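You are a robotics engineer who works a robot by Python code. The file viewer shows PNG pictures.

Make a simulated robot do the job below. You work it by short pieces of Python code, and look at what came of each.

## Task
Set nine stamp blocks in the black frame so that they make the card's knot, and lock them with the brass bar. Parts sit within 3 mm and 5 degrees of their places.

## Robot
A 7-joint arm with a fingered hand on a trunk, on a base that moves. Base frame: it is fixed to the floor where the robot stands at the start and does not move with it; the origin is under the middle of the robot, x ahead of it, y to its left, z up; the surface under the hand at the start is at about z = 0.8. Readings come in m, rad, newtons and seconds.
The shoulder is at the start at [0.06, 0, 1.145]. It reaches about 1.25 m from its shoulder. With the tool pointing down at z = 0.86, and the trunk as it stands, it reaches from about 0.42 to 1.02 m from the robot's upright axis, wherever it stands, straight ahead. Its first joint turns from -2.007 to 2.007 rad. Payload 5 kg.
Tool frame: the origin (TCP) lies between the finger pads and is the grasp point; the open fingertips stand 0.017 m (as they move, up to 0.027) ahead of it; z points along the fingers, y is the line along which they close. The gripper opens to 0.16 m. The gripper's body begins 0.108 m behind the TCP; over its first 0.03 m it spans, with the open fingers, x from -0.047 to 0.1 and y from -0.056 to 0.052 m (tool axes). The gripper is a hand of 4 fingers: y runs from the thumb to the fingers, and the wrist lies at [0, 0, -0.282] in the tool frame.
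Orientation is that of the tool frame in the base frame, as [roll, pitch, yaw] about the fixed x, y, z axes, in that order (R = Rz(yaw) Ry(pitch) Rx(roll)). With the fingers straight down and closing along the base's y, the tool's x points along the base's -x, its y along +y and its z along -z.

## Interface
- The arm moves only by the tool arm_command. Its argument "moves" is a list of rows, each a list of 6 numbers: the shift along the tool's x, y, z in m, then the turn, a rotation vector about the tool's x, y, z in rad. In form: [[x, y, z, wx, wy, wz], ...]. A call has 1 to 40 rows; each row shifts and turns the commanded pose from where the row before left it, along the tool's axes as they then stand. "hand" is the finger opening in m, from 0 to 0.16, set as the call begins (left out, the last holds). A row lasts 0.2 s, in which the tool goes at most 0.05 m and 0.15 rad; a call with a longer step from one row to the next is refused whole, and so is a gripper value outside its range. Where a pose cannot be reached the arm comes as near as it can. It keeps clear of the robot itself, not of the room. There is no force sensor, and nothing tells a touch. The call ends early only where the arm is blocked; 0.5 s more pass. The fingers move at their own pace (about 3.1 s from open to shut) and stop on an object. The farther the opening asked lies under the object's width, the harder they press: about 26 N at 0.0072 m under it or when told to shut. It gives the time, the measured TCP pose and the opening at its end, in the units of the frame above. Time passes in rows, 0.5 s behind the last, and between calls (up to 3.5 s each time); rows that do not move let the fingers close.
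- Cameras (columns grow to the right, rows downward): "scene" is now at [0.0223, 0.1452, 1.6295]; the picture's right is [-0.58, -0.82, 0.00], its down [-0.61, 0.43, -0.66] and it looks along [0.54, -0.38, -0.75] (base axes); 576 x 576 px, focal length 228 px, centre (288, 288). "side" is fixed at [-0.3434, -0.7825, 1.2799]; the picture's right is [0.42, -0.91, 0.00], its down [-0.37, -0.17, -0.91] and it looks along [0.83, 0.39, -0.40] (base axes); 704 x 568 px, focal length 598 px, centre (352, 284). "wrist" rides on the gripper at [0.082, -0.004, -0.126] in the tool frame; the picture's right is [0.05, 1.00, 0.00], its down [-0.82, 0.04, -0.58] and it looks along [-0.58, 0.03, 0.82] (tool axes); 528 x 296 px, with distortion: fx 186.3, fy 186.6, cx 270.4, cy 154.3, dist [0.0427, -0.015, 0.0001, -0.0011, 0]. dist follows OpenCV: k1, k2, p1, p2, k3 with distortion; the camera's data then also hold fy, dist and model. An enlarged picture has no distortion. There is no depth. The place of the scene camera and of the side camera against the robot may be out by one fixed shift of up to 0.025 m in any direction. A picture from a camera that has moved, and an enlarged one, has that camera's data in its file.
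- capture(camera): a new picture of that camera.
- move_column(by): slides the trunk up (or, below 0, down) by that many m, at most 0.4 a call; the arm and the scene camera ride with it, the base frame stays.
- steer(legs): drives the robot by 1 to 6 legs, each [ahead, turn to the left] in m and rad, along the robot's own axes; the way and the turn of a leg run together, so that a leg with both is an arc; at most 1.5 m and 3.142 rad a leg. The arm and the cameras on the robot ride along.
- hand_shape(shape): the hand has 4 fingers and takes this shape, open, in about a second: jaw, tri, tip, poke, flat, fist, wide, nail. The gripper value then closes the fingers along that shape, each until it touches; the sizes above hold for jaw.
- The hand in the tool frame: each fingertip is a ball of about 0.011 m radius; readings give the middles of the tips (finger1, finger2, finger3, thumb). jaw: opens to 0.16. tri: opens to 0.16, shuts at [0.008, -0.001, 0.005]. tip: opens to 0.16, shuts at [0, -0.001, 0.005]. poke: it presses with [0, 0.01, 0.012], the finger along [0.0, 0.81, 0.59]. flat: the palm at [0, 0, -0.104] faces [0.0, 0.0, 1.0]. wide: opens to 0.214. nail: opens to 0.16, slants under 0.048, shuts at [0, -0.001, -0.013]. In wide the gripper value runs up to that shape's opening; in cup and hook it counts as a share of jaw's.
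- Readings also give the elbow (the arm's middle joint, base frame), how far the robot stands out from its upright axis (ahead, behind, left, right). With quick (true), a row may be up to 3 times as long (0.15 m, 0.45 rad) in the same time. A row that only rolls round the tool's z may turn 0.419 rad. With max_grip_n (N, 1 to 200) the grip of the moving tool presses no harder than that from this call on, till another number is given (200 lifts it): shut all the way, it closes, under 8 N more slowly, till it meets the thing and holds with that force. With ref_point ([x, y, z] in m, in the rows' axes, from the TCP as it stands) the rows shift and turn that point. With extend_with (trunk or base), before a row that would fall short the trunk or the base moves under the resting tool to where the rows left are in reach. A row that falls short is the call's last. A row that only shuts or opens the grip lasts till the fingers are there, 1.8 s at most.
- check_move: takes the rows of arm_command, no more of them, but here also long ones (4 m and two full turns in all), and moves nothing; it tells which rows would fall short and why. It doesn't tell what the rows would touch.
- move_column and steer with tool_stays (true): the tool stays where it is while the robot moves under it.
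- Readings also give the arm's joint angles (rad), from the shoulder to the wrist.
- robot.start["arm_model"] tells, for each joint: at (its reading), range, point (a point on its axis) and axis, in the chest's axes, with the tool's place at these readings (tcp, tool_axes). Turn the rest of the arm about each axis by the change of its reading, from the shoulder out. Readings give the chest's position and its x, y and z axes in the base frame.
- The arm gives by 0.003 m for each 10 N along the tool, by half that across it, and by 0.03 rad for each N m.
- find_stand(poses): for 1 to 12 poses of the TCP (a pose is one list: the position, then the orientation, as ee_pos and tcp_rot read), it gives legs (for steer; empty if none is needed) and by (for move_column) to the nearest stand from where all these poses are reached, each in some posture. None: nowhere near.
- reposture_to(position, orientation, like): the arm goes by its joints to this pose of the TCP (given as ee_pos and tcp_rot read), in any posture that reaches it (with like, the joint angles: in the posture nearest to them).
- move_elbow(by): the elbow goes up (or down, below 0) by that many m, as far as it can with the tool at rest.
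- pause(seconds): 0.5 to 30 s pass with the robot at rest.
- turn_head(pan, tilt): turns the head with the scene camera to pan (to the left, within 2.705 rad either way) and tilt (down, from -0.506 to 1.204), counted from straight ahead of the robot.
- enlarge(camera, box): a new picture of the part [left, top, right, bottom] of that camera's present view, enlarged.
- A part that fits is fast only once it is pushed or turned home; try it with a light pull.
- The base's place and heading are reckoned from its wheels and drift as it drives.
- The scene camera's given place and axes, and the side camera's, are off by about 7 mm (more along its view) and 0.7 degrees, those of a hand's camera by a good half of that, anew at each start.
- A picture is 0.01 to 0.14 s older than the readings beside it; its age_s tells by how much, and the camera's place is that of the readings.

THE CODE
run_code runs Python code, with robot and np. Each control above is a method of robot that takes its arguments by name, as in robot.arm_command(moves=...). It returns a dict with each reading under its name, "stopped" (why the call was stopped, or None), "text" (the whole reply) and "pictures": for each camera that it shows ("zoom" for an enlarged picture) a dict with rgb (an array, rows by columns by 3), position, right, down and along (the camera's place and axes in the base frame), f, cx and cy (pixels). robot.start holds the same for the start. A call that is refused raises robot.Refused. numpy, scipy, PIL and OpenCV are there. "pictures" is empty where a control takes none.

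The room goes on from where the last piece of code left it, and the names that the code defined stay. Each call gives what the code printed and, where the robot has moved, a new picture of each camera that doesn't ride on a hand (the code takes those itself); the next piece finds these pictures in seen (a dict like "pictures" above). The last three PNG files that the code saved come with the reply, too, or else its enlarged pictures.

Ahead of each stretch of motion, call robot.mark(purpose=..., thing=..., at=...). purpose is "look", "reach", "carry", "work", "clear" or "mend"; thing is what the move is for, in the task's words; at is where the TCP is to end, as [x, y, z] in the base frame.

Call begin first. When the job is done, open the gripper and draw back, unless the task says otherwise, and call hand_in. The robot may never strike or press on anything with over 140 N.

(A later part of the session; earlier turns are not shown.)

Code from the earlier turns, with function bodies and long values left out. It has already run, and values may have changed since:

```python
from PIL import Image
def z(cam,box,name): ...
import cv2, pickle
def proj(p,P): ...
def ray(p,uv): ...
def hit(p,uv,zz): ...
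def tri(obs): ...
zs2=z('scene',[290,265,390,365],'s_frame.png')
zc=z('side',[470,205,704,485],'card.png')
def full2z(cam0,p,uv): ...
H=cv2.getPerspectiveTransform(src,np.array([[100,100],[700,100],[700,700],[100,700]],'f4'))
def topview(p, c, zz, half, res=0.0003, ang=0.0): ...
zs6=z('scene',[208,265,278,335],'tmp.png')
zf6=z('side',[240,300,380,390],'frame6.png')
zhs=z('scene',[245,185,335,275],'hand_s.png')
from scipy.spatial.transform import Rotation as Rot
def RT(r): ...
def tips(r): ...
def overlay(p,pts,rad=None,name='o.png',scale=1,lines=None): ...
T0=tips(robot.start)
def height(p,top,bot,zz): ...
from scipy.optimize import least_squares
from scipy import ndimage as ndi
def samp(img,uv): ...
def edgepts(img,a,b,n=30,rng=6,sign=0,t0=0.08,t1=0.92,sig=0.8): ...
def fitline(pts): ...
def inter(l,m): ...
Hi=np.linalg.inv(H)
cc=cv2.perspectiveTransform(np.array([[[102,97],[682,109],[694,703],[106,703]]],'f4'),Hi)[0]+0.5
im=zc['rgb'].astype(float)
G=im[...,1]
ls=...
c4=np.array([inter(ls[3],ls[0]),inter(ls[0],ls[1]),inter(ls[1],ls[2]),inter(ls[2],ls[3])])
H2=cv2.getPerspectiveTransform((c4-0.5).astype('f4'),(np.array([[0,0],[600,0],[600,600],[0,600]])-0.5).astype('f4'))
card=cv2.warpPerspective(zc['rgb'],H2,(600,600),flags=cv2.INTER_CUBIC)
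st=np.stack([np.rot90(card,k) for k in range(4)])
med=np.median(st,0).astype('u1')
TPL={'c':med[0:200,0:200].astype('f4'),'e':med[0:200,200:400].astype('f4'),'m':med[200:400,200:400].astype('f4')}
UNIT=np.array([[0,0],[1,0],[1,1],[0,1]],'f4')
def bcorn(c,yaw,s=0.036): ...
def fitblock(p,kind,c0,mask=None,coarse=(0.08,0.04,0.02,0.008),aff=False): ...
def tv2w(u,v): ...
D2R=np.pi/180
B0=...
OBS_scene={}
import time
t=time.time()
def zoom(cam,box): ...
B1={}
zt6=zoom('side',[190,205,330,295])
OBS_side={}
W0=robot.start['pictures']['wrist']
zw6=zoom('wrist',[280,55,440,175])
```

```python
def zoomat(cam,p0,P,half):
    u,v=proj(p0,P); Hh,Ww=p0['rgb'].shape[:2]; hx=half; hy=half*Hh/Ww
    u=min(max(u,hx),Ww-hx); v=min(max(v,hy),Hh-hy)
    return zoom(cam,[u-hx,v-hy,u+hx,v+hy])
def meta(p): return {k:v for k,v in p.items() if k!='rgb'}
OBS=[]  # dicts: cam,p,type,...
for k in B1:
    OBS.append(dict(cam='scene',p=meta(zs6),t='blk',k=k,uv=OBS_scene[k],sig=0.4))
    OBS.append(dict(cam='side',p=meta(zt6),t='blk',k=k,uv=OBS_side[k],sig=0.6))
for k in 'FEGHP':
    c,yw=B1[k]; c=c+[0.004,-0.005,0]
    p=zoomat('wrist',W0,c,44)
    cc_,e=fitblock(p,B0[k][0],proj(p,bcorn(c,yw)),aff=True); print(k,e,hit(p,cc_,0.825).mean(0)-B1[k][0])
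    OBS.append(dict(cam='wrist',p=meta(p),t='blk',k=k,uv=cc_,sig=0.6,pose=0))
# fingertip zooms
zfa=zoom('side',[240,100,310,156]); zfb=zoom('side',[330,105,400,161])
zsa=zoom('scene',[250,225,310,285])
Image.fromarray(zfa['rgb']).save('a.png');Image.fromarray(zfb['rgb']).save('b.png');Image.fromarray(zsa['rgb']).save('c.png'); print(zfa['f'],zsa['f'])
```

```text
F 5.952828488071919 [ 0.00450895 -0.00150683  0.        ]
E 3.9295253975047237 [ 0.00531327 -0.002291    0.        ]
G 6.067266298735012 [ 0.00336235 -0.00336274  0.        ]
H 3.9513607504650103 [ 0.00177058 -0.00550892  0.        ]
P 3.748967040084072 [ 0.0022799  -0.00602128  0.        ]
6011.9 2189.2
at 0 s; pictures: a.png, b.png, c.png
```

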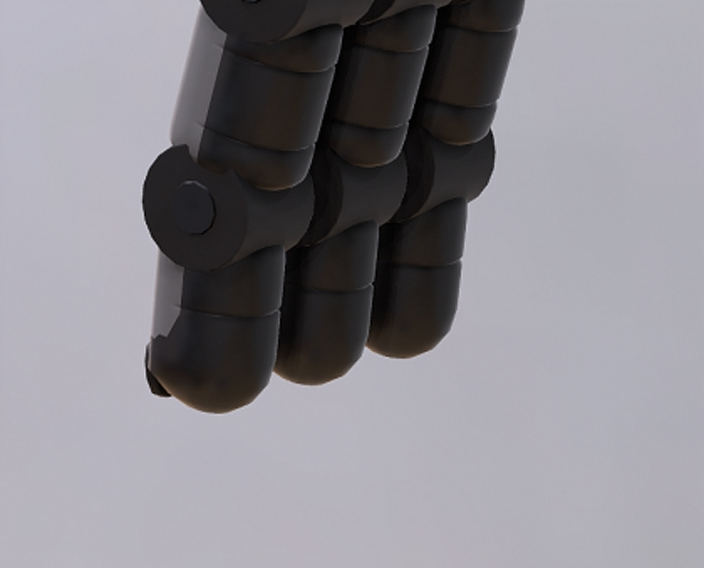

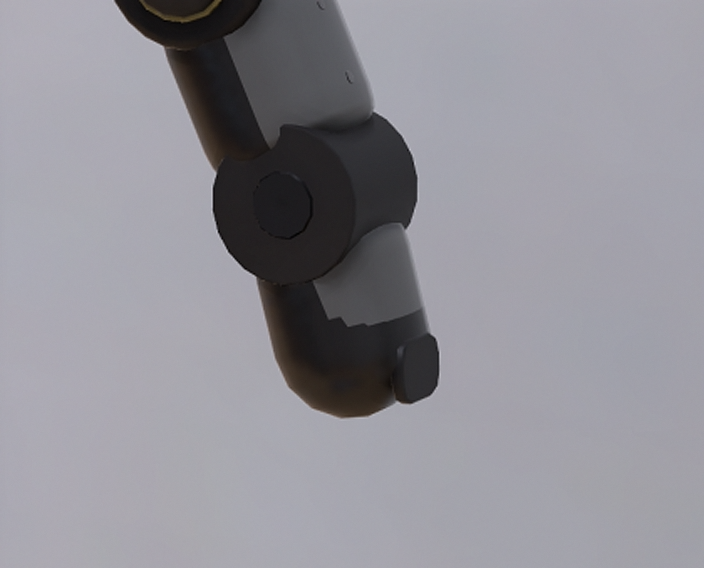

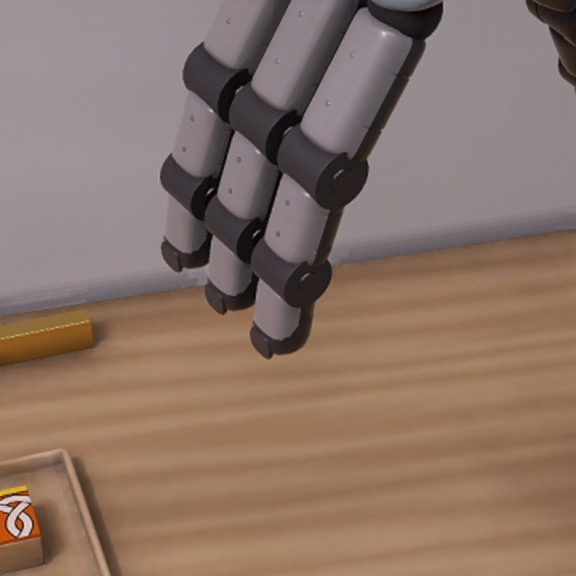

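```python
for p,uv,i,s in [(zfa,(215,350),0,2.5),(zfa,(311,325),1,2.5),(zfa,(401,300),2,2.5),(zfb,(350,340),3,2.5)]:
    OBS.append(dict(cam='side',p=meta(p),t='pt',X=T0[i],uv=np.array(uv,float),sig=4))
for p,uv,i in [(zsa,(281,325),0),(zsa,(237,282),1),(zsa,(192,239),2),(zhs,(438,327),3)]:
    OBS.append(dict(cam='scene',p=meta(p),t='pt',X=T0[i],uv=np.array(uv,float),sig=2.5))
for uv,i in [((783/2,228/2),0),((309/2,279/2),3)]:
    OBS.append(dict(cam='wrist',p=meta(W0),t='pt',X=T0[i],uv=np.array(uv,float),sig=1.5,pose=None))
# frame model: origin = middle of the square pocket, a = far, b = left
PAR=dict(fx=0.392,fy=-0.367,fyaw=-22.8*D2R,fz=0.815,hw=0.0552,hl=0.0552,nl=0.013,nw=0.008,ow=0.0735,of=0.0665,on=0.080,fd=0.012,bs=0.036,bz=0.825)
for k,(c,yw) in B1.items(): PAR[k+'x'],PAR[k+'y'],PAR[k+'a']=c[0],c[1],yw
for cam in('side','scene','wrist'):
    for i in range(6): PAR[cam+str(i)]=0.0
def F2W(q,P=None):
    P=P or PAR; q=np.asarray(q,float); a=P['fyaw']
    return np.array([P['fx'],P['fy'],P['fz']])+q@np.array([[np.cos(a),np.sin(a),0],[-np.sin(a),np.cos(a),0],[0,0,1]])
def W2F(X,P=None):
    P=P or PAR; a=P['fyaw']
    return (np.asarray(X,float)-[P['fx'],P['fy'],P['fz']])@np.array([[np.cos(a),np.sin(a),0],[-np.sin(a),np.cos(a),0],[0,0,1]]).T
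def fedges(P):
    hw,hl,nl,nw,ow,of,on,fd=[P[k] for k in('hw','hl','nl','nw','ow','of','on','fd')]
    return dict(oF=[[of,ow,0],[of,-ow,0]],oN=[[-on,ow,0],[-on,-ow,0]],oL=[[of,ow,0],[-on,ow,0]],oR=[[of,-ow,0],[-on,-ow,0]],
      iF=[[hl,hw,0],[hl,-hw,0]],iL=[[hl,hw,0],[-hl,hw,0]],iR=[[hl,-hw,0],[-hl,-hw,0]],iN=[[-hl-nl,hw,0],[-hl-nl,-hw,0]],
      bF=[[hl,hw,-fd],[hl,-hw,-fd]],bL=[[hl,hw,-fd],[-hl,hw,-fd]],bR=[[hl,-hw,-fd],[-hl,-hw,-fd]],bN=[[-hl-nl,hw,-fd],[-hl-nl,-hw,-fd]])
def fpts(P):
    hw,hl,nl,nw=[P[k] for k in('hw','hl','nl','nw')]
    return dict(sL=[-hl,hw,0],sR=[-hl,-hw,0],nL1=[-hl,hw+nw,0],nL2=[-hl-nl,hw+nw,0],nR1=[-hl,-hw-nw,0],nR2=[-hl-nl,-hw-nw,0])
def corr(p,cam,P=None,pose=None):
    P=P or PAR; q=dict(p); A=np.array([p['right'],p['down'],p['along']]).T
    u,_,vt=np.linalg.svd(A); A=u@vt
    x=np.array([P[cam+str(i)] for i in range(6)])
    q['position']=p['position']+A@x[:3]; A=A@Rot.from_rotvec(x[3:]).as_matrix()
    if pose is not None and 'q%s_0'%pose in P:
        y=np.array([P['q%s_%d'%(pose,i)] for i in range(6)]); q['position']=q['position']+y[:3]; A=Rot.from_rotvec(y[3:]).as_matrix()@A
    q['right'],q['down'],q['along']=A.T; return q
def addedge(p,cam,name,a,b,rng=4,sig=0.5,n=14,t0=0.08,t1=0.92,pose=None,gs=0.8):
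    pts=edgepts(p['rgb'].astype(float),a,b,n,rng,t0=t0,t1=t1,sig=gs)
    l=fitline(pts); l=l/np.hypot(l[0],l[1]); d=pts[:,:2]@l[:2]+l[2]; ok=np.abs(d)<1.0
    OBS.append(dict(cam=cam,p=meta(p),t='edge',k=name,uv=pts[ok,:2],sig=sig,pose=pose)); return name,ok.sum(),round(d[ok].std(),2),pts[:,2].mean().round(1)
oc=np.array([[20,237],[377,101],[672,252],[305,419]],float)
for nm,a,b in [('oL',oc[0],oc[1]),('oF',oc[1],oc[2]),('oR',oc[2],oc[3]),('oN',oc[3],oc[0]),('iL',(116,232),(384,128)),('iF',(384,128),(603,243)),('iR',(570,257),(349,373)),('iN',(120,266),(315,391)),('bL',(120,265),(384,160)),('bF',(384,160),(570,257))]:
    print(addedge(zf6,'side',nm,a,b))
for nm,uv in dict(nL2=(68,236),nL1=(102,223),sL=(116,232),nR1=(349,373),sR=(333,364),nR2=(315,391)).items():
    OBS.append(dict(cam='side',p=meta(zf6),t='fpt',k=nm,uv=np.array(uv,float),sig=1.0))
for nm,a,b in [('oL',(139,218),(200,372)),('oF',(139,217),(262,194)),('bF',(175,233),(252,217)),('iL',(172,235),(212,340))]:
    print(addedge(zs2,'scene',nm,a,b,rng=3))
def resid(P,detail=False):
    R=[];FE=fedges(P);FP=fpts(P);cache={}
    for o in OBS:
        key=(id(o['p']),o.get('pose'))
        if key not in cache: cache[key]=corr(o['p'],o['cam'],P,o.get('pose'))
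        p=cache[key]
        if o['t']=='blk': k=o['k']; r=(proj(p,bcorn([P[k+'x'],P[k+'y'],P.get(k+'z',P['bz'])],P[k+'a'],P['bs']))-o['uv']).ravel()
        elif o['t']=='pt': r=proj(p,o['X'])-o['uv']
        elif o['t']=='fpt': r=proj(p,F2W(FP[o['k']],P))-o['uv']
        elif o['t']=='edge':
            a,b=proj(p,F2W(FE[o['k']],P)); d=(b-a)/np.linalg.norm(b-a); r=((o['uv']-a)@np.array([-d[1],d[0]]))*np.sqrt(3/len(o['uv']))
        else: r=o['fn'](p,P)
        if detail: print(o['cam'],o['t'],o.get('k'),o.get('pose'),np.sqrt(np.mean(r**2)).round(2),r.mean().round(2))
        R.append(r/o['sig'])
    for cam,(st,sr) in dict(side=(0.015,0.012),scene=(0.015,0.012),wrist=(0.003,0.006)).items():
        R.append([P[cam+str(i)]/(st if i<3 else sr) for i in range(6)])
    R.append([P[k]/(0.0004 if int(k[-1])<3 else 0.001) for k in P if k[0]=='q'])
    R.append([(P['bs']-0.036)/0.0004])
    return np.concatenate(R)
def solve(keys=None):
    keys=keys or list(PAR); x0=np.array([PAR[k] for k in keys])
    def f(x): P=dict(PAR); P.update(zip(keys,x)); return resid(P)
    s=least_squares(f,x0,loss='soft_l1',x_scale=0.001,max_nfev=30); PAR.update(zip(keys,s.x))
    sd=np.sqrt(np.diag(np.linalg.pinv(s.jac.T@s.jac))); return dict(zip(keys,sd)),s.cost
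sd,cost=solve(); print(cost)
for k in PAR: print(k,round(PAR[k],4),round(sd[k],4),end=' | ')
resid(PAR,True);
```

```text
('oL', np.int64(14), np.float64(0.31), np.float64(67.2))
('oF', np.int64(14), np.float64(0.07), np.float64(66.9))
('oR', np.int64(14), np.float64(0.09), np.float64(31.9))
('oN', np.int64(14), np.float64(0.02), np.float64(30.1))
('iL', np.int64(14), np.float64(0.03), np.float64(36.1))
('iF', np.int64(14), np.float64(0.04), np.float64(32.3))
('iR', np.int64(4), np.float64(0.16), np.float64(17.0))
('iN', np.int64(14), np.float64(0.04), np.float64(50.9))
('bL', np.int64(14), np.float64(0.02), np.float64(46.8))
('bF', np.int64(14), np.float64(0.06), np.float64(70.5))
('oL', np.int64(14), np.float64(0.1), np.float64(13.0))
('oF', np.int64(14), np.float64(0.03), np.float64(53.0))
('bF', np.int64(14), np.float64(0.04), np.float64(52.5))
('iL', np.int64(14), np.float64(0.1), np.float64(17.8))
60.95556767507105
fx 0.3891 0.0012 | fy -0.3617 0.0009 | fyaw -0.3881 0.0043 | fz 0.8173 0.0012 | hw 0.0548 0.0002 | hl 0.0545 0.0003 | nl 0.0127 0.0002 | nw 0.0077 0.0003 | ow 0.0723 0.0003 | of 0.0662 0.0003 | on 0.0787 0.0004 | fd 0.012 0.0001 | bs 0.0355 0.0001 | bz 0.8282 0.0011 | Ax 0.8168 0.0018 | Ay -0.0417 0.0013 | Aa -0.5853 0.0059 | Bx 0.7659 0.0017 | By -0.0253 0.0012 | Ba -2.2272 0.0058 | Cx 0.7028 0.0015 | Cy -0.015 0.0011 | Ca -0.172 0.0057 | Dx 0.6222 0.0014 | Dy 0.0244 0.0011 | Da -2.3707 0.0055 | Ex 0.5989 0.0011 | Ey -0.0419 0.0009 | Ea -2.7761 0.0049 | Fx 0.5756 0.0009 | Fy -0.1072 0.0007 | Fa -2.0172 0.0048 | Gx 0.6626 0.0011 | Gy -0.1337 0.0007 | Ga -2.1837 0.0051 | Hx 0.7665 0.0014 | Hy -0.1552 0.001 | Ha -0.3227 0.0053 | Px 0.7726 0.0015 | Py -0.1026 0.0011 | Pa -0.1253 0.0053 | side0 -0.0062 0.0043 | side1 0.005 0.0014 | side2 0.0113 0.004 | side3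 0.0043 0.0007 | side4 -0.002 0.0038 | side5 -0.0019 0.0018 | scene0 -0.0108 0.0032 | scene1 -0.0 0.0016 | scene2 0.0121 0.0033 | scene3 0.005 0.0016 | scene4 0.0112 0.0035 | scene5 0.0069 0.0031 | wrist0 -0.0012 0.0009 | wrist1 -0.001 0.0009 | wrist2 -0.0019 0.0008 | wrist3 -0.0081 0.0024 | wrist4 0.0005 0.003 | wrist5 -0.0066 0.0035 | scene blk A None 0.04 -0.0
side blk A None 0.04 -0.01
scene blk B None 0.04 0.01
side blk B None 0.04 0.0
scene blk C None 0.03 0.01
side blk C None 0.07 0.03
scene blk D None 0.03 0.01
side blk D None 0.08 0.04
scene blk E None 0.03 -0.02
side blk E None 0.04 -0.0
scene blk F None 0.03 -0.01
side blk F None 0.05 -0.02
scene blk G None 0.07 -0.03
side blk G None 0.07 -0.01
scene blk H None 0.06 -0.03
side blk H None 0.03 -0.0
scene blk P None 0.05 0.04
side blk P None 0.05 -0.02
wrist blk F 0 0.03 -0.01
wrist blk E 0 0.08 -0.02
wrist blk G 0 0.03 -0.01
wrist blk H 0 0.05 -0.02
wrist blk P 0 0.11 0.06
side pt None None 0.39 0.35
side pt None None 1.53 1.31
side pt None None 1.2 -1.03
side pt None None 1.41 -1.04
scene pt None None 0.77 0.72
scene pt None None 0.23 -0.21
scene pt None None 0.72 0.62
scene pt None None 0.53 0.38
wrist pt None None 0.15 0.12
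wrist pt None None 0.7 0.24
side edge oL None 0.16 0.06
side edge oF None 0.05 -0.03
side edge oR None 0.12 0.11
side edge oN None 0.02 0.0
side edge iL None 0.03 -0.02
side edge iF None 0.12 0.12
side edge iR None 7.61 -6.53
side edge iN None 0.04 -0.02
side edge bL None 0.1 -0.09
side edge bF None 0.09 -0.08
side fpt nL2 None 0.68 0.67
side fpt nL1 None 0.58 0.48
side fpt sL None 0.22 0.19
side fpt nR1 None 1.55 1.42
side fpt sR None 0.68 0.59
side fpt nR2 None 0.25 -0.07
scene edge oL None 0.12 0.11
scene edge oF None 0.05 0.05
scene edge bF None 0.06 -0.06
scene edge iL None 0.13 -0.12
at 0 s; pictures: none, as the robot has not moved
```

```python
OBS[:]=[o for o in OBS if not(o['t']=='edge' and o['k']=='iR')]
for o in OBS:
    if o['t']=='blk': o['sig']=0.15
    if o['t']=='edge': o['sig']=0.2
    if o['t']=='pt' and o['cam']!='wrist': o['sig']*=0.7
a,b=proj(corr(zf6,'side'),F2W(fedges(PAR)['iR'])); print(addedge(zf6,'side','iR',a,b,sig=0.2,t0=0.18))
sd,cost=solve(); print(cost)
for k in PAR: print(k,round(PAR[k],4),round(sd[k],4),end=' | ')
zb6=zoom('side',[333,212,393,260]); Image.fromarray(zb6['rgb']).save('a.png')
zbs=zoom('scene',[226,240,270,284]); Image.fromarray(zbs['rgb']).save('b.png')
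zk=zoom('side',[228,243,294,290]); Image.fromarray(zk['rgb']).save('c.png')
```

```text
('iR', np.int64(14), np.float64(0.07), np.float64(47.7))
30.16762881059477
fx 0.3891 0.0009 | fy -0.3618 0.0007 | fyaw -0.3873 0.0036 | fz 0.8175 0.0008 | hw 0.0546 0.0002 | hl 0.0544 0.0002 | nl 0.0127 0.0002 | nw 0.0078 0.0003 | ow 0.0722 0.0002 | of 0.0662 0.0002 | on 0.0786 0.0003 | fd 0.012 0.0001 | bs 0.0355 0.0001 | bz 0.8284 0.0008 | Ax 0.8164 0.0012 | Ay -0.0417 0.001 | Aa -0.5849 0.0038 | Bx 0.7655 0.0011 | By -0.0253 0.0009 | Ba -2.2267 0.0038 | Cx 0.7024 0.001 | Cy -0.0151 0.0008 | Ca -0.1713 0.0038 | Dx 0.6219 0.001 | Dy 0.0243 0.0008 | Da -2.37 0.0037 | Ex 0.5986 0.0008 | Ey -0.042 0.0006 | Ea -2.7756 0.0036 | Fx 0.5754 0.0006 | Fy -0.1073 0.0005 | Fa -2.0166 0.0036 | Gx 0.6623 0.0006 | Gy -0.1338 0.0005 | Ga -2.1831 0.0036 | Hx 0.7662 0.0008 | Hy -0.1552 0.0007 | Ha -0.3221 0.0037 | Px 0.7723 0.0009 | Py -0.1026 0.0008 | Pa -0.1246 0.0037 | side0 -0.0056 0.0037 | side1 0.0049 0.0009 | side2 0.0118 0.0031 | side3 0.0043 0.0003 | side4 -0.0026 0.0033 | side5 -0.002 0.0014 | scene0 -0.0107 0.0024 | scene1 -0.0004 0.0008 | scene2 0.0122 0.0024 | scene3 0.0048 0.0007 | scene4 0.0112 0.0025 | scene5 0.0064 0.0027 | wrist0 -0.0016 0.0005 | wrist1 -0.0012 0.0005 | wrist2 -0.0018 0.0006 | wrist3 -0.0083 0.0009 | wrist4 0.0014 0.0023 | wrist5 -0.0068 0.0029 |
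at 0 s; pictures: a.png, b.png, c.png
```

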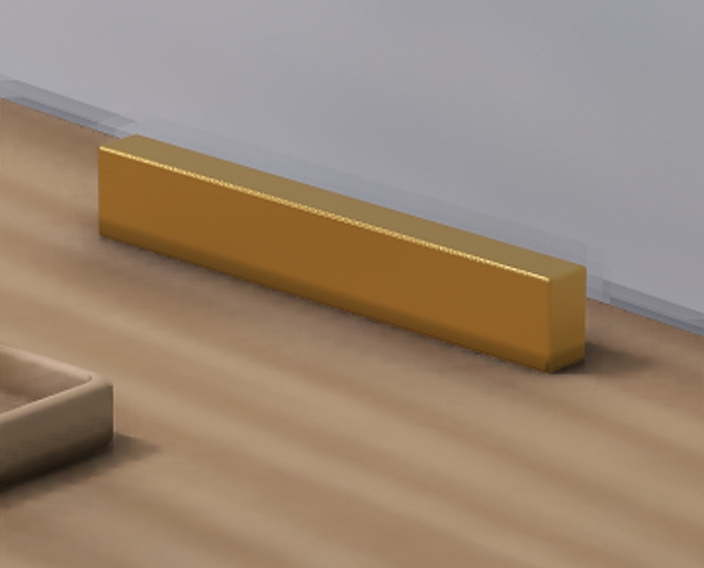

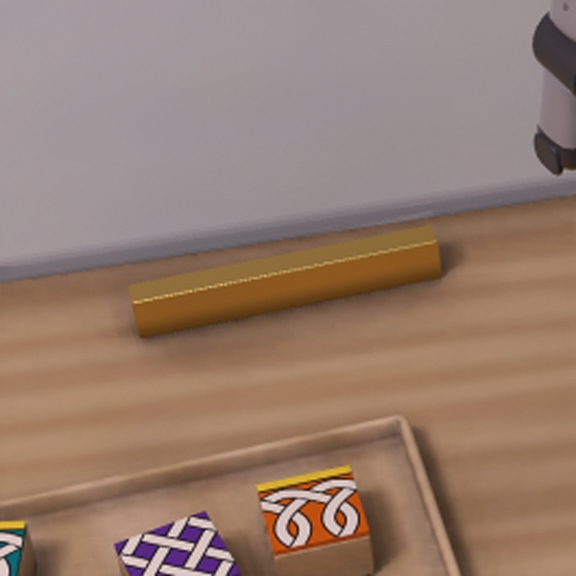

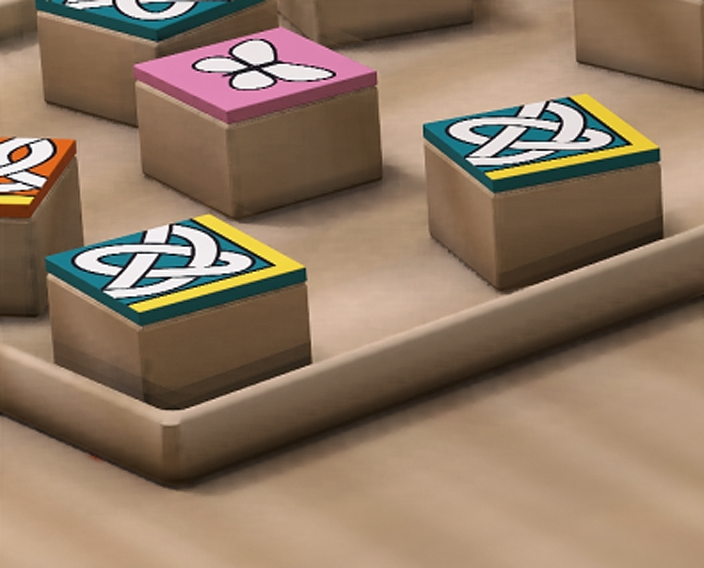

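```python
def blk(k,P=None):
    P=P or PAR; return np.array([P[k+'x'],P[k+'y'],P.get(k+'z',P['bz'])]),P[k+'a']
pk=corr(zk,'side'); img=zk['rgb'].astype(float)
def offs(p,img,A,B,nrm,rng=4,**kw):
    a,b=proj(p,A),proj(p,B); pts=edgepts(img,a,b,14,rng,**kw); d=(b-a)/np.linalg.norm(b-a); n=np.array([-d[1],d[0]])
    m=(A+B)/2; k=(proj(p,m+0.001*np.array(nrm))-proj(p,m))@n; r=(pts[:,:2]-a)@n/k; return round(np.median(r),2),round(r.std(),2)
for k in 'FG':
    c,yw=blk(k); C=bcorn(c,yw,PAR['bs'])
    print(k,'top edges out (mm)',[offs(pk,img,C[i],C[(i+1)%4],((C[i]+C[(i+1)%4])/2-c)/0.01775) for i in range(4)])
    uv=proj(pk,C); 
    for i in (np.argmin(uv[:,0]),np.argmax(uv[:,0])):
        print('  vertical',offs(pk,img,C[i]-[0,0,0.005],C[i]-[0,0,0.018],(C[i]-c)/0.01775))
c,yw=blk('G'); C=bcorn(c,yw,PAR['bs']); i=np.argmax(proj(pk,C)[:,1]); print('height',height(pk,proj(pk,C[i]),[499,289],c[2]))
# bar
pb=corr(zb6,'side'); pbs=corr(zbs,'scene')
def box(x):
    c=x[:3];a=x[3];U=np.array([np.cos(a),np.sin(a),0]);V=np.array([-np.sin(a),np.cos(a),0])
    return lambda i,j,k: c+i*x[4]/2*U+j*x[5]/2*V-np.array([0,0,k*x[6]])
ob=[(pb,(-1,1,0),(98,146)),(pb,(-1,1,1),(99,236)),(pb,(1,1,0),(136,134)),(pb,(-1,-1,0),(551,278)),(pb,(1,-1,0),(586,266)),(pb,(-1,-1,1),(551,373)),(pb,(1,-1,1),(585,360)),
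    (pbs,(1,1,0),(129,285)),(pbs,(-1,1,0),(132,302)),(pbs,(-1,1,1),(140,338)),(pbs,(1,-1,0),(433,225)),(pbs,(-1,-1,0),(438,240)),(pbs,(-1,-1,1),(441,275))]
s=least_squares(lambda x:np.concatenate([proj(p,box(x)(*ijk))-uv for p,ijk,uv in ob]),[0.89,-0.22,0.82,-0.3,0.012,0.124,0.02]); BAR=s.x; print(BAR.round(4),s.fun.round(1))
zt_=BAR[2]-BAR[6]
e=hit(pb,[[0,97],[704,334]],zt_); e2=hit(pbs,[[0,279],[576,194]],zt_); e3=hit(pb,[[0,75],[704,315]],zt_); print(e,e2)
for E in(e,e2,e3):
    d=E[1]-E[0]; d/=np.linalg.norm(d); print(np.degrees(np.arctan2(d[1],d[0]))+90,np.cross(d,BAR[:3]-E[0])[2])
```

```text
F top edges out (mm) [(np.float64(0.01), np.float64(0.03)), (np.float64(0.08), np.float64(0.36)), (np.float64(-0.11), np.float64(0.47)), (np.float64(-0.11), np.float64(0.02))]
  vertical (np.float64(-0.09), np.float64(0.04))
  vertical (np.float64(-0.13), np.float64(0.03))
G top edges out (mm) [(np.float64(0.12), np.float64(0.05)), (np.float64(0.12), np.float64(0.34)), (np.float64(-0.18), np.float64(0.42)), (np.float64(-0.19), np.float64(0.02))]
  vertical (np.float64(-0.07), np.float64(0.04))
  vertical (np.float64(-0.11), np.float64(0.02))
height (np.float64(0.0228), np.float64(0.392146278121788))
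[ 0.9009 -0.2174  0.8203 -0.3149  0.0106  0.1243  0.0197] [ 1.1 -0.8  0.7 -1.  -1.5 -0.2  0.9  0.8  1.   0.1 -1.  -0.1 -0.1 -0.2
 -0.6  0.3  0.7  0.3  0.7  0.8 -1.4 -0.7 -0.5  0.6  0.7  2. ]
[[ 0.99143518 -0.09458418  0.80060772]
 [ 0.91119664 -0.29387137  0.80060772]] [[ 0.98127044 -0.12636913  0.80060772]
 [ 0.88888089 -0.34855753  0.80060772]]
-21.931079281814718 -0.03815347803210814
-22.578335263531713 -0.03930042069803042
-22.5436313942172 -0.04718350582063856
at 0 s; pictures: none, as the robot has not moved
```

```python
def Rpsi(psi,tilt=0.0):
    # tool y along psi (deg), z down; tilt = turn about tool y (deg)
    return Rot.from_euler('z',psi+90,degrees=True)*Rot.from_euler('x',180,degrees=True)*Rot.from_euler('y',tilt,degrees=True)
CMD=dict(p=np.array([0.576,-0.2755,1.1003]),psi=90.0,tilt=0.0)
LAST=robot.start
def plan(wps,vmax=0.045,acc=0.014,rnd=0.035,start=None):
    # wps: list of (pos, psi, tilt, vcap for the leg that ends there); corners are rounded
    st=start or CMD
    Q=[np.r_[st['p'],st['psi'],st['tilt']]]+[np.r_[w[0],w[1],w[2]] for w in wps]; caps=[w[3] or vmax for w in wps]
    S=[Q[0]];V=[caps[0]]
    def seg(a,b,c,cap0,cap1):
        for t in np.linspace(0,1,61)[1:]:
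            S.append((1-t)**2*a+2*t*(1-t)*b+t*t*c); V.append(cap0+(cap1-cap0)*t)
    cur=Q[0]
    for i in range(1,len(Q)):
        if i<len(Q)-1:
            l0=np.linalg.norm((Q[i]-Q[i-1])[:3]);l1=np.linalg.norm((Q[i+1]-Q[i])[:3])
            a=Q[i]+(Q[i-1]-Q[i])*min(0.5,rnd*(1 if l0<0.12 else 2)/max(l0,1e-9)); c=Q[i]+(Q[i+1]-Q[i])*min(0.5,rnd*(1 if l1<0.12 else 2)/max(l1,1e-9))
            seg(cur,(cur+a)/2,a,caps[i-1],caps[i-1]); seg(a,Q[i],c,caps[i-1],caps[i]); cur=c
        else: seg(cur,(cur+Q[i])/2,Q[i],caps[i-1],caps[i-1])
    S=np.array(S);V=np.array(V); d=np.diff(S,axis=0)
    ds=np.maximum(np.linalg.norm(d[:,:3],axis=1),np.hypot(d[:,3],d[:,4])*D2R*0.045/0.14)+1e-9
    v=V.copy(); v[0]=v[-1]=min(0.002,V[-1])
    for i in range(len(ds)): v[i+1]=min(v[i+1],np.sqrt(v[i]**2+2*acc*ds[i]))
    for i in range(len(ds))[::-1]: v[i]=min(v[i],np.sqrt(v[i+1]**2+2*acc*ds[i]))
    t=np.r_[0,np.cumsum(ds/((v[1:]+v[:-1])/2))]; n=max(1,int(np.ceil(t[-1])))
    tt=np.linspace(0,t[-1],n+1); Z=np.stack([np.interp(tt,t,S[:,k]) for k in range(5)],1)
    rows=[]
    for a,b in zip(Z[:-1],Z[1:]):
        Ra=Rpsi(a[3],a[4]);Rb=Rpsi(b[3],b[4]); rows.append([float(x) for x in np.r_[Ra.inv().apply(b[:3]-a[:3]),(Ra.inv()*Rb).as_rotvec()]])
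    return rows,Z
def show(r):
    R,t=RT(r); e=(Rpsi(CMD['psi'],CMD['tilt']).inv()*Rot.from_matrix(R)).as_rotvec()
    print('t',r['clock'],'stop',r['stopped'],'pos',t,'err mm',((t-CMD['p'])*1000).round(1),'rot mrad',(e*1000).round(0),'w',r['grip_width'],'tips',r['fingertips'][1],r['fingertips'][3],'q',r['joint angles'],'chest',r['chest position'])
def go(wps,hand=None,pre=0,post=0,**kw):
    global LAST
    gk={k:kw.pop(k) for k in list(kw) if k=='max_grip_n'}
    rows,Z=plan(wps,**kw); rows=[[0.]*6]*pre+rows+[[0.]*6]*post
    if hand is not None: gk['hand']=hand
    r=robot.arm_command(moves=rows,**gk); CMD.update(p=Z[-1,:3].copy(),psi=Z[-1,3],tilt=Z[-1,4]); LAST=r; print(len(rows),'rows',end=' '); show(r); return r
def grip(hand,n=1,**kw):
    global LAST
    r=robot.arm_command(moves=[[0.]*6]*n,hand=hand,**kw); LAST=r; show(r); return r
cA,yA=blk('A'); psiA=np.degrees(yA)+90
hov=cA+[0,0,0.045]
wps=[(hov+[0,0,0.05],psiA,0,None),(hov,psiA,0,0.025)]
rows,Z=plan(wps); print(len(rows),robot.check_move(moves=rows)['text'])
robot.mark(purpose='reach',thing='teal corner stamp block',at=[float(x) for x in cA])
r=robot.hand_shape(shape='nail'); print(r['text'])
r=go(wps,hand=0.046); print(r['text']); print(r['pictures'].keys())
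```

```text
13 every row is in reach
fingertips at the last pose, as now bent (base frame): [[0.841, 0.05, 0.866], [0.866, 0.033, 0.866], [0.891, 0.017, 0.866], [0.766, -0.119, 0.869]]
clock: 0.9
ee_pos: [0.5762, -0.2751, 1.1006]
tcp_rot: [3.141, 0.001, 3.141]
grip_width: 0.1601
shape: nail
fingertips: [[0.03, 0.1243, -0.013], [-0.0003, 0.0893, 0.0072], [-0.0301, 0.1239, -0.0135], [-0.0001, -0.0928, 0.0041]]
joint angles: [0.846, 0.311, 0.426, 1.895, -0.154, 0.969, -1.923]
elbow: [0.1967, -0.129, 1.6071]
trunk travel left (down, up): [-0.5, 0.49]
robot x, y, heading: [-0.0001, 0.0005, 0.003]
stands out: [0.64, 0.31, 0.35, 0.384]
chest position: [-0.0002, -0.0006, 1.1445]
chest axes: [[1.0, 0.0, -0.0001], [0.0, 1.0, 0.0], [0.0001, 0.0, 1.0]]
head pan, tilt: [-0.614, 0.845]
13 rows t 4.0 stop None pos [ 0.8159 -0.0416  0.8728] err mm [-0.5  0.1 -0.6] rot mrad [ 2. -0. -3.] w 0.0476 tips [0.0001, 0.033, -0.0113] [-0.0004, -0.0362, -0.0143] q [0.209, 0.846, 0.236, 1.517, -0.244, 0.806, -0.866] chest [-0.0002, -0.0004, 1.1445]
clock: 4.0
ee_pos: [0.8159, -0.0416, 0.8728]
tcp_rot: [-3.14, 0.0, 2.56]
grip_width: 0.0476
shape: nail
fingertips: [[0.0296, 0.1252, -0.0158], [0.0001, 0.033, -0.0113], [-0.0297, 0.1254, -0.015], [-0.0004, -0.0362, -0.0143]]
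joint angles: [0.209, 0.846, 0.236, 1.517, -0.244, 0.806, -0.866]
elbow: [0.4573, -0.0736, 1.443]
joints allow a turn about the tool's z of: [4.712, -2.618]
trunk travel left (down, up): [-0.5, 0.49]
robot x, y, heading: [-0.0001, 0.0005, 0.003]
stands out: [0.927, 0.31, 0.35, 0.35]
chest position: [-0.0002, -0.0004, 1.1445]
chest axes: [[1.0, 0.0001, 0.0], [-0.0001, 1.0, -0.0001], [0.0, 0.0001, 1.0]]
head pan, tilt: [-0.614, 0.845]
dict_keys([])
at 4 s; pictures: scene, side
```

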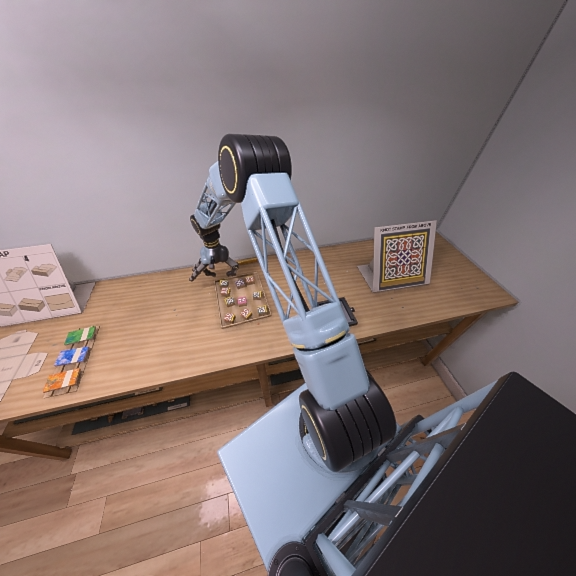

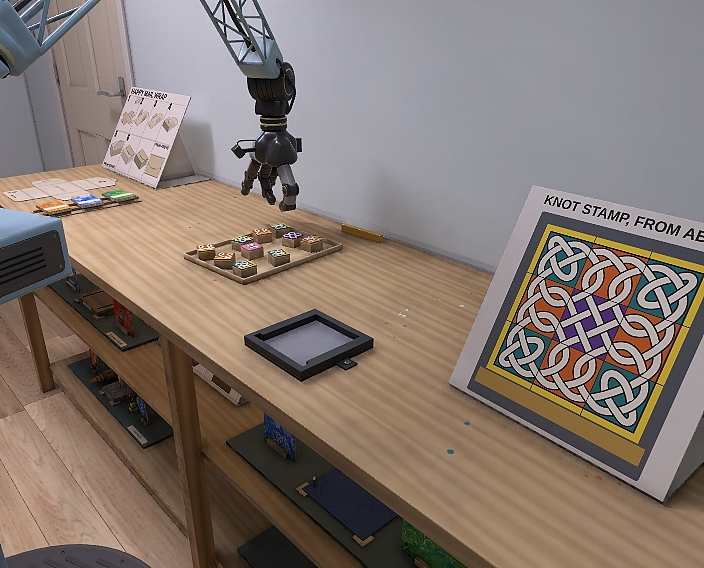

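```python
W1=robot.capture(camera='wrist')['pictures']['wrist']; r1=LAST; T1=tips(r1)
overlay(corr(W1,'wrist'),T1,0.011,'o1.png',2,lines=[np.vstack([bcorn(*blk(k),PAR['bs']),bcorn(*blk(k),PAR['bs'])[:1]]) for k in 'ABPH'])
zw1=zoom('wrist',[205,110,335,183]); Image.fromarray(zw1['rgb']).resize((1056,592),Image.BICUBIC).save('a.png')
zs1=zoom('side',[235,165,315,230]); 
g=lambda im,gm=0.6:(255*(im/255.)**gm).astype('u1')
Image.fromarray(g(zs1['rgb'])).save('b.png')
```

```text
at 4 s; pictures: o1.png, a.png, b.png
```

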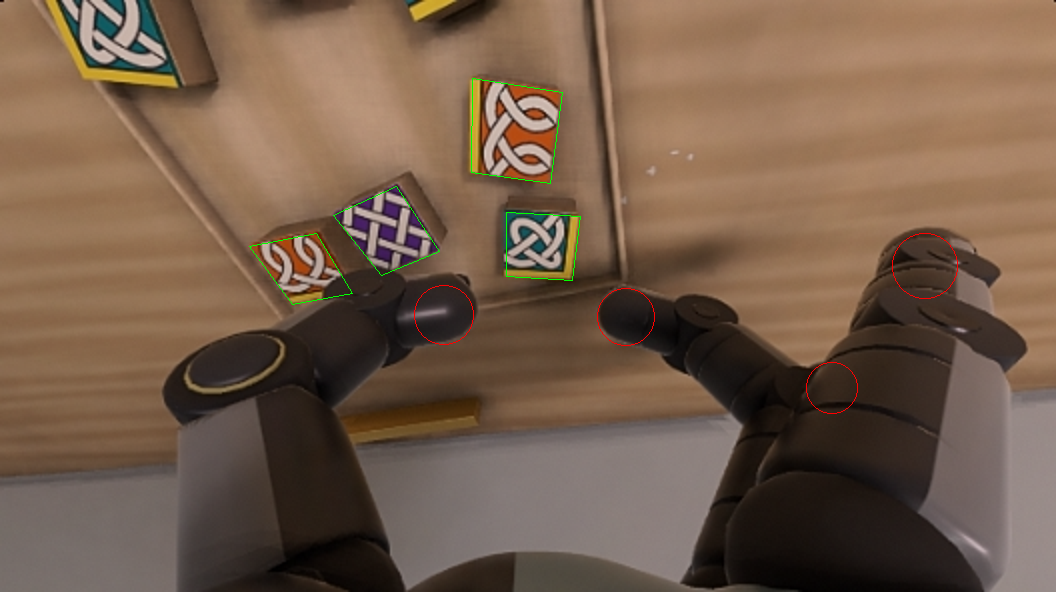

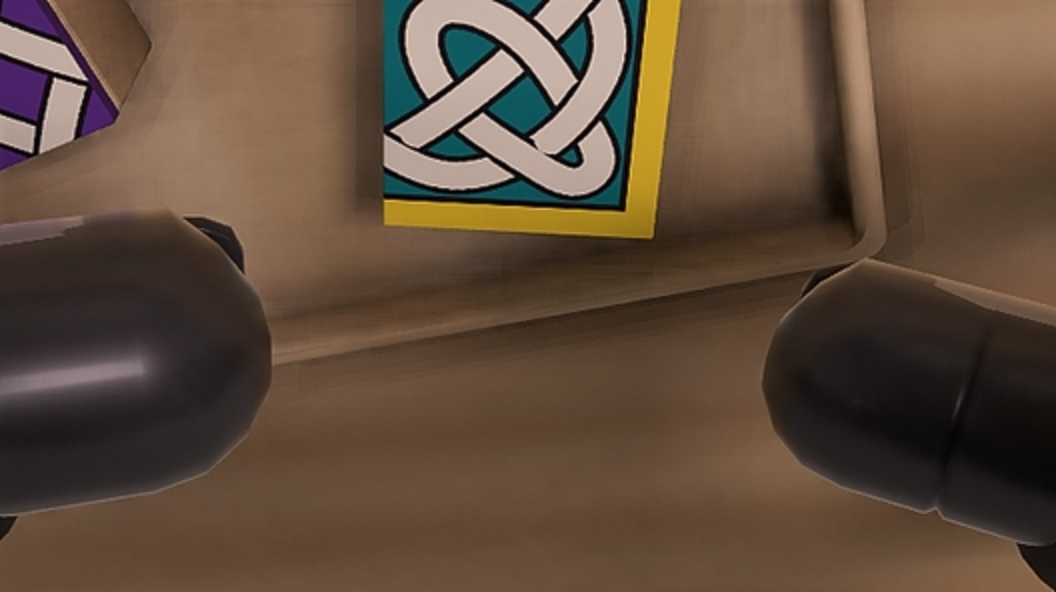

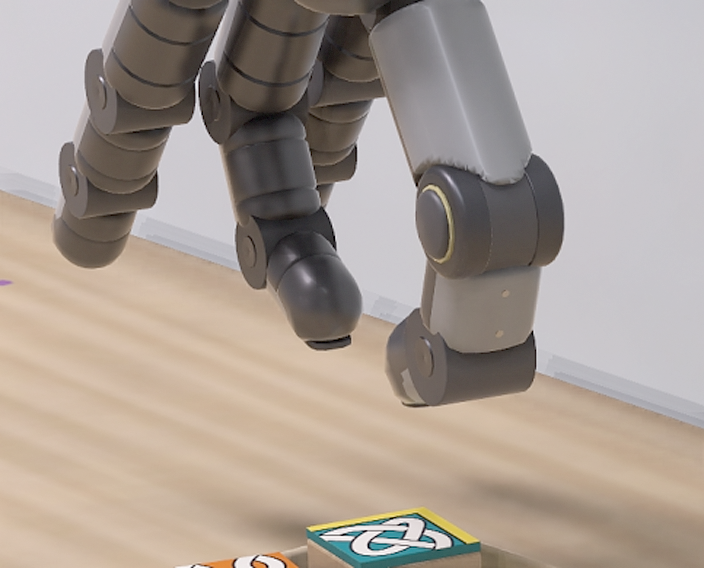

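```python
NP=[0]
def newpose():
    NP[0]+=1; n=NP[0]
    for i in range(6): PAR['q%d_%d'%(n,i)]=0.0
    return n
for i in range(6): PAR['q0_%d'%i]=0.0
def seeblock(k,W,pose,cam='wrist',mask=None,add=True,c=None,yw=None,kind=None,sig=0.2):
    if c is None: c,yw=blk(k)
    pc=corr(W,cam,pose=pose); uv=proj(pc,bcorn(c,yw,PAR['bs'])); ext=np.ptp(uv,axis=0)
    asp=W['rgb'].shape[1]/W['rgb'].shape[0]
    p=zoomat(cam,{**pc,'rgb':W['rgb']},c,max(W['rgb'].shape[1]/12,0.7*max(ext[0],ext[1]*asp)))
    cc_,e=fitblock(p,kind or B0[k[0]][0],proj(corr(p,cam,pose=pose),bcorn(c,yw,PAR['bs'])),mask=mask,coarse=(0.06,0.03,0.015,0.008))
    if add: OBS.append(dict(cam=cam,p=meta(p),t='blk',k=k,uv=cc_,sig=sig,pose=pose))
    return p,cc_,e
n=newpose()
for k in 'ABP': p,c_,e=seeblock(k,W1,n); print(k,e)
p,c_,e=seeblock('H',W1,n,mask=lambda Q:Q[:,1]>0.25); print(e)
# ball outlines in the wrist zoom
def circ(img,c,r,a0,a1):
    pts=[]
    for a in np.radians(np.linspace(a0,a1,40)):
        d=np.array([np.cos(a),np.sin(a)]); s=np.arange(r-8,r+8,0.25); pr=samp(img,c+s[:,None]*d)
        gq=np.linalg.norm(ndi.gaussian_filter1d(pr,3,axis=0,order=1,mode='nearest'),axis=1); pts.append(c+s[np.argmax(gq)]*d)
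    return np.array(pts)
im=zw1['rgb'].astype(float)
pf=circ(im,np.array([438,188.]),57,125,215); pt=circ(im,np.array([66,175.]),70,-25,65)
def ballfn(X,pts,key):
    def fn(p,P):
        d=ray(p,pts); d/=np.linalg.norm(d,axis=1)[:,None]; return (np.linalg.norm(np.cross(d,X-p['position']),axis=1)-P[key])*1000*np.sqrt(3/len(pts))
    return fn
PAR['rf']=0.011;PAR['rt']=0.013
print(ballfn(T1[1],pf,'rf')(corr(zw1,'wrist'),PAR)[::5]/np.sqrt(3/40),ballfn(T1[3],pt,'rt')(corr(zw1,'wrist'),PAR)[::5]/np.sqrt(3/40))
OBS.append(dict(cam='wrist',p=meta(zw1),t='fn',k='f',fn=ballfn(T1[1],pf,'rf'),sig=0.4,pose=None))
OBS.append(dict(cam='wrist',p=meta(zw1),t='fn',k='t',fn=ballfn(T1[3],pt,'rt'),sig=0.4,pose=None))
OBS.append(dict(cam='side',p=meta(zs1),t='pt',X=T1[0],uv=np.array([91,229.]),sig=2.5))
OBS.append(dict(cam='side',p=meta(zs1),t='pt',X=T1[1],uv=np.array([320,300.]),sig=2.5))
def freekeys(): return [k for k in PAR if k not in('rf','rt')]
sd,cost=solve(freekeys()); print(cost)
for k in sd: print(k,round(PAR[k],4),round(sd[k],4),end=' | ')
print(); R_,t_=RT(r1)
pw=corr(zw1,'wrist'); ps=corr(zs1,'side',pose=None)
def intool(p,uv,x,r):
    R_,t_=RT(r); o=(p['position']-t_)@R_; d=ray(p,np.array(uv,float))@R_; return o+d*(x-o[0])/d[0]
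for nm,uv in dict(t1=(205/2,217/2),t2=(232/2,228/2),t3=(244/2,258/2),f1=(815/2,270/2),f2=(802/2,292/2),f3=(845/2,264/2)).items():
    print(nm,[(intool(pw,uv,x,r1)*1000).round(1) for x in(0.005,0,-0.005)])
for nm,uv in dict(fa=(307,347),fb=(350,341),fbot=(328,350),tbot=(415,406)).items():
    o=(ps['position']-t_)@R_; d=ray(ps,np.array(uv,float))@R_; print(nm,[((o+d*(y-o[1])/d[1])*1000).round(1) for y in((0.028,0.031) if nm[0]=='f' else(-0.03,-0.034))])
print([ (o['t'],(proj(corr(o['p'],o['cam']),o['X'])-o['uv']).round(1)) for o in OBS if o['t']=='pt'])
```

```text
A 9.478393526032296
B 4.8874906186997675
P 8.161655914605278
9.52116741100646
[-1.30729571 -1.11042387 -0.79001711 -0.5878425  -0.23008625 -0.05541046
  0.06447436  0.25685938] [ 0.54835694  0.04801358 -0.43410326 -0.86627109 -1.57374681 -2.12633574
 -2.77009003 -2.93965439]
56.30291687823029
fx 0.3888 0.0008 | fy -0.3611 0.0004 | fyaw -0.3917 0.0017 | fz 0.817 0.0005 | hw 0.0547 0.0001 | hl 0.0545 0.0001 | nl 0.0127 0.0002 | nw 0.0078 0.0003 | ow 0.0723 0.0001 | of 0.0663 0.0002 | on 0.0787 0.0002 | fd 0.012 0.0001 | bs 0.0355 0.0001 | bz 0.8279 0.0005 | Ax 0.8178 0.0005 | Ay -0.0426 0.0004 | Aa -0.5882 0.0018 | Bx 0.7669 0.0005 | By -0.026 0.0004 | Ba -2.2307 0.0018 | Cx 0.7038 0.0004 | Cy -0.0155 0.0004 | Ca -0.1756 0.002 | Dx 0.6234 0.0004 | Dy 0.0242 0.0005 | Da -2.3743 0.002 | Ex 0.5998 0.0004 | Ey -0.042 0.0004 | Ea -2.7799 0.0018 | Fx 0.5763 0.0004 | Fy -0.1073 0.0003 | Fa -2.0209 0.0018 | Gx 0.6632 0.0004 | Gy -0.1341 0.0003 | Ga -2.1873 0.0018 | Hx 0.767 0.0004 | Hy -0.156 0.0004 | Ha -0.3265 0.0017 | Px 0.7734 0.0004 | Py -0.1034 0.0004 | Pa -0.1289 0.0017 | side0 -0.01 0.0017 | side1 0.0054 0.0006 | side2 0.011 0.0021 | side3 0.0043 0.0002 | side4 0.0014 0.0014 | side5 -0.0003 0.0007 | scene0 -0.0135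 0.0013 | scene1 -0.0002 0.0007 | scene2 0.012 0.0016 | scene3 0.0049 0.0006 | scene4 0.0139 0.0013 | scene5 0.0097 0.0012 | wrist0 -0.0006 0.0003 | wrist1 0.0007 0.0004 | wrist2 -0.0011 0.0005 | wrist3 -0.0079 0.001 | wrist4 -0.0015 0.0012 | wrist5 -0.0042 0.0015 | q0_0 -0.0016 0.0007 | q0_1 -0.0005 0.0004 | q0_2 -0.0003 0.0004 | q0_3 0.0001 0.0008 | q0_4 0.0002 0.0009 | q0_5 -0.0004 0.0008 | q1_0 0.0 0.0004 | q1_1 0.0004 0.0005 | q1_2 0.0003 0.0004 | q1_3 -0.0 0.0008 | q1_4 0.0 0.0009 | q1_5 0.0003 0.0008 | 
t1 [array([  5. , -32.2,   3.6]), array([  0., -34.,  12.]), array([ -5. , -35.9,  20.4])]
t2 [array([  5. , -29.2,   1.8]), array([  0. , -30.9,  10. ]), array([ -5. , -32.5,  18.3])]
t3 [array([  5. , -27.2,  -3.6]), array([  0. , -28.7,   4.3]), array([ -5. , -30.2,  12.2])]
f1 [array([ 5. , 28. , -1.3]), array([ 0. , 30. ,  6.7]), array([-5. , 32. , 14.8])]
f2 [array([ 5. , 26.1, -5.4]), array([ 0. , 28. ,  2.4]), array([-5. , 29.9, 10.2])]
f3 [array([ 5. , 31.2,  0. ]), array([ 0. , 33.4,  8.2]), array([-5. , 35.6, 16.3])]
fa [array([ 7.8, 28. , -2.3]), array([ 6.5, 31. , -1.4])]
fb [array([-4.9, 28. , -2.1]), array([-6.3, 31. , -1.1])]
fbot [array([ 1.7, 28. , -0.5]), array([ 0.4, 31. ,  0.4])]
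tbot [array([  3.5, -30. ,   0.3]), array([  5.3, -34. ,  -1. ])]
[('pt', array([-0.9, -0.3])), ('pt', array([ 0.5, -0.4])), ('pt', array([-2.5, -2.6])), ('pt', array([ 0.1, -3.6])), ('pt', array([1.8, 0.8])), ('pt', array([0.4, 0.1])), ('pt', array([0.5, 1.5])), ('pt', array([-0.4,  0.5])), ('pt', array([ 0.4, -2.6])), ('pt', array([ 0. , -2.2])), ('pt', array([-1.,  2.])), ('pt', array([3.5, 6.5]))]
at 4 s; pictures: 037_zoom.png, 038_zoom.png, 039_zoom.png
```

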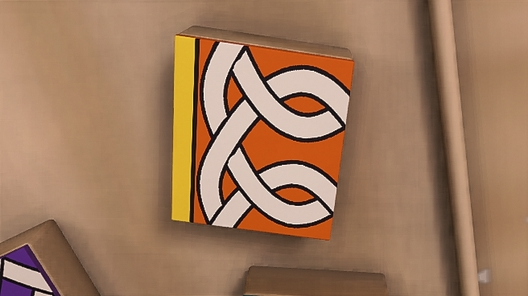

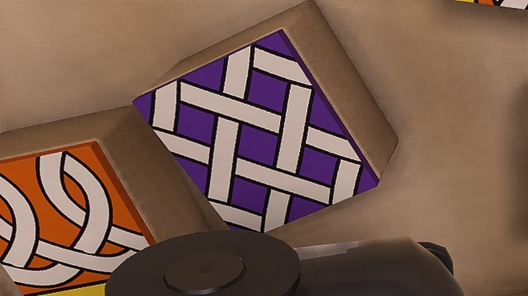

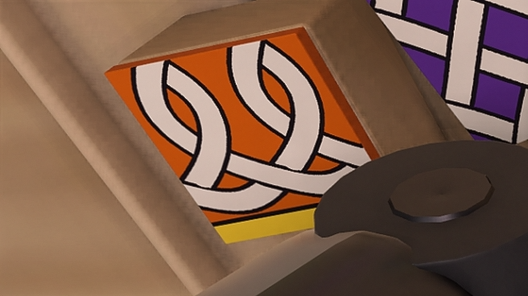

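```python
OBS[:]=[o for o in OBS if o['t']!='fn' and not(o['t']=='pt' and o['p']['cx']==zs1['cx'] and o['uv'][0]==320)]
sd,cost=solve(freekeys()); print(cost,[round(PAR['wrist%d'%i],4) for i in range(6)],blk('A'))
r=robot.hand_shape(shape='tip')
r=grip(0.044,n=1)
c=robot.capture(camera='wrist'); print({k:v for k,v in c.items() if k!='pictures'})
W2=c['pictures']['wrist']
overlay(corr(W2,'wrist'),tips(r),0.011,'o1.png',2)
zs1=zoom('side',[235,170,315,235]); Image.fromarray(g(zs1['rgb'])).save('b.png')
```

```text
39.97977237275465 [np.float64(-0.001), np.float64(-0.0007), np.float64(-0.002), np.float64(-0.0079), np.float64(-0.0), np.float64(-0.0059)] (array([ 0.81662976, -0.04221927,  0.82832828]), np.float64(-0.5858880552677908))
t 8.0 stop None pos [ 0.8153 -0.0425  0.8734] err mm [-1.1 -0.8  0. ] rot mrad [ 2. -2. -3.] w 0.0437 tips [0.0002, 0.0318, 0.0058] [0.0004, -0.0349, 0.0043] q [0.211, 0.846, 0.236, 1.518, -0.244, 0.805, -0.867] chest [-0.0002, -0.0005, 1.1445]
{'stopped': None, 'text': 'taken', 'taken': ''}
at 8 s; pictures: scene, side, o1.png, b.png
```

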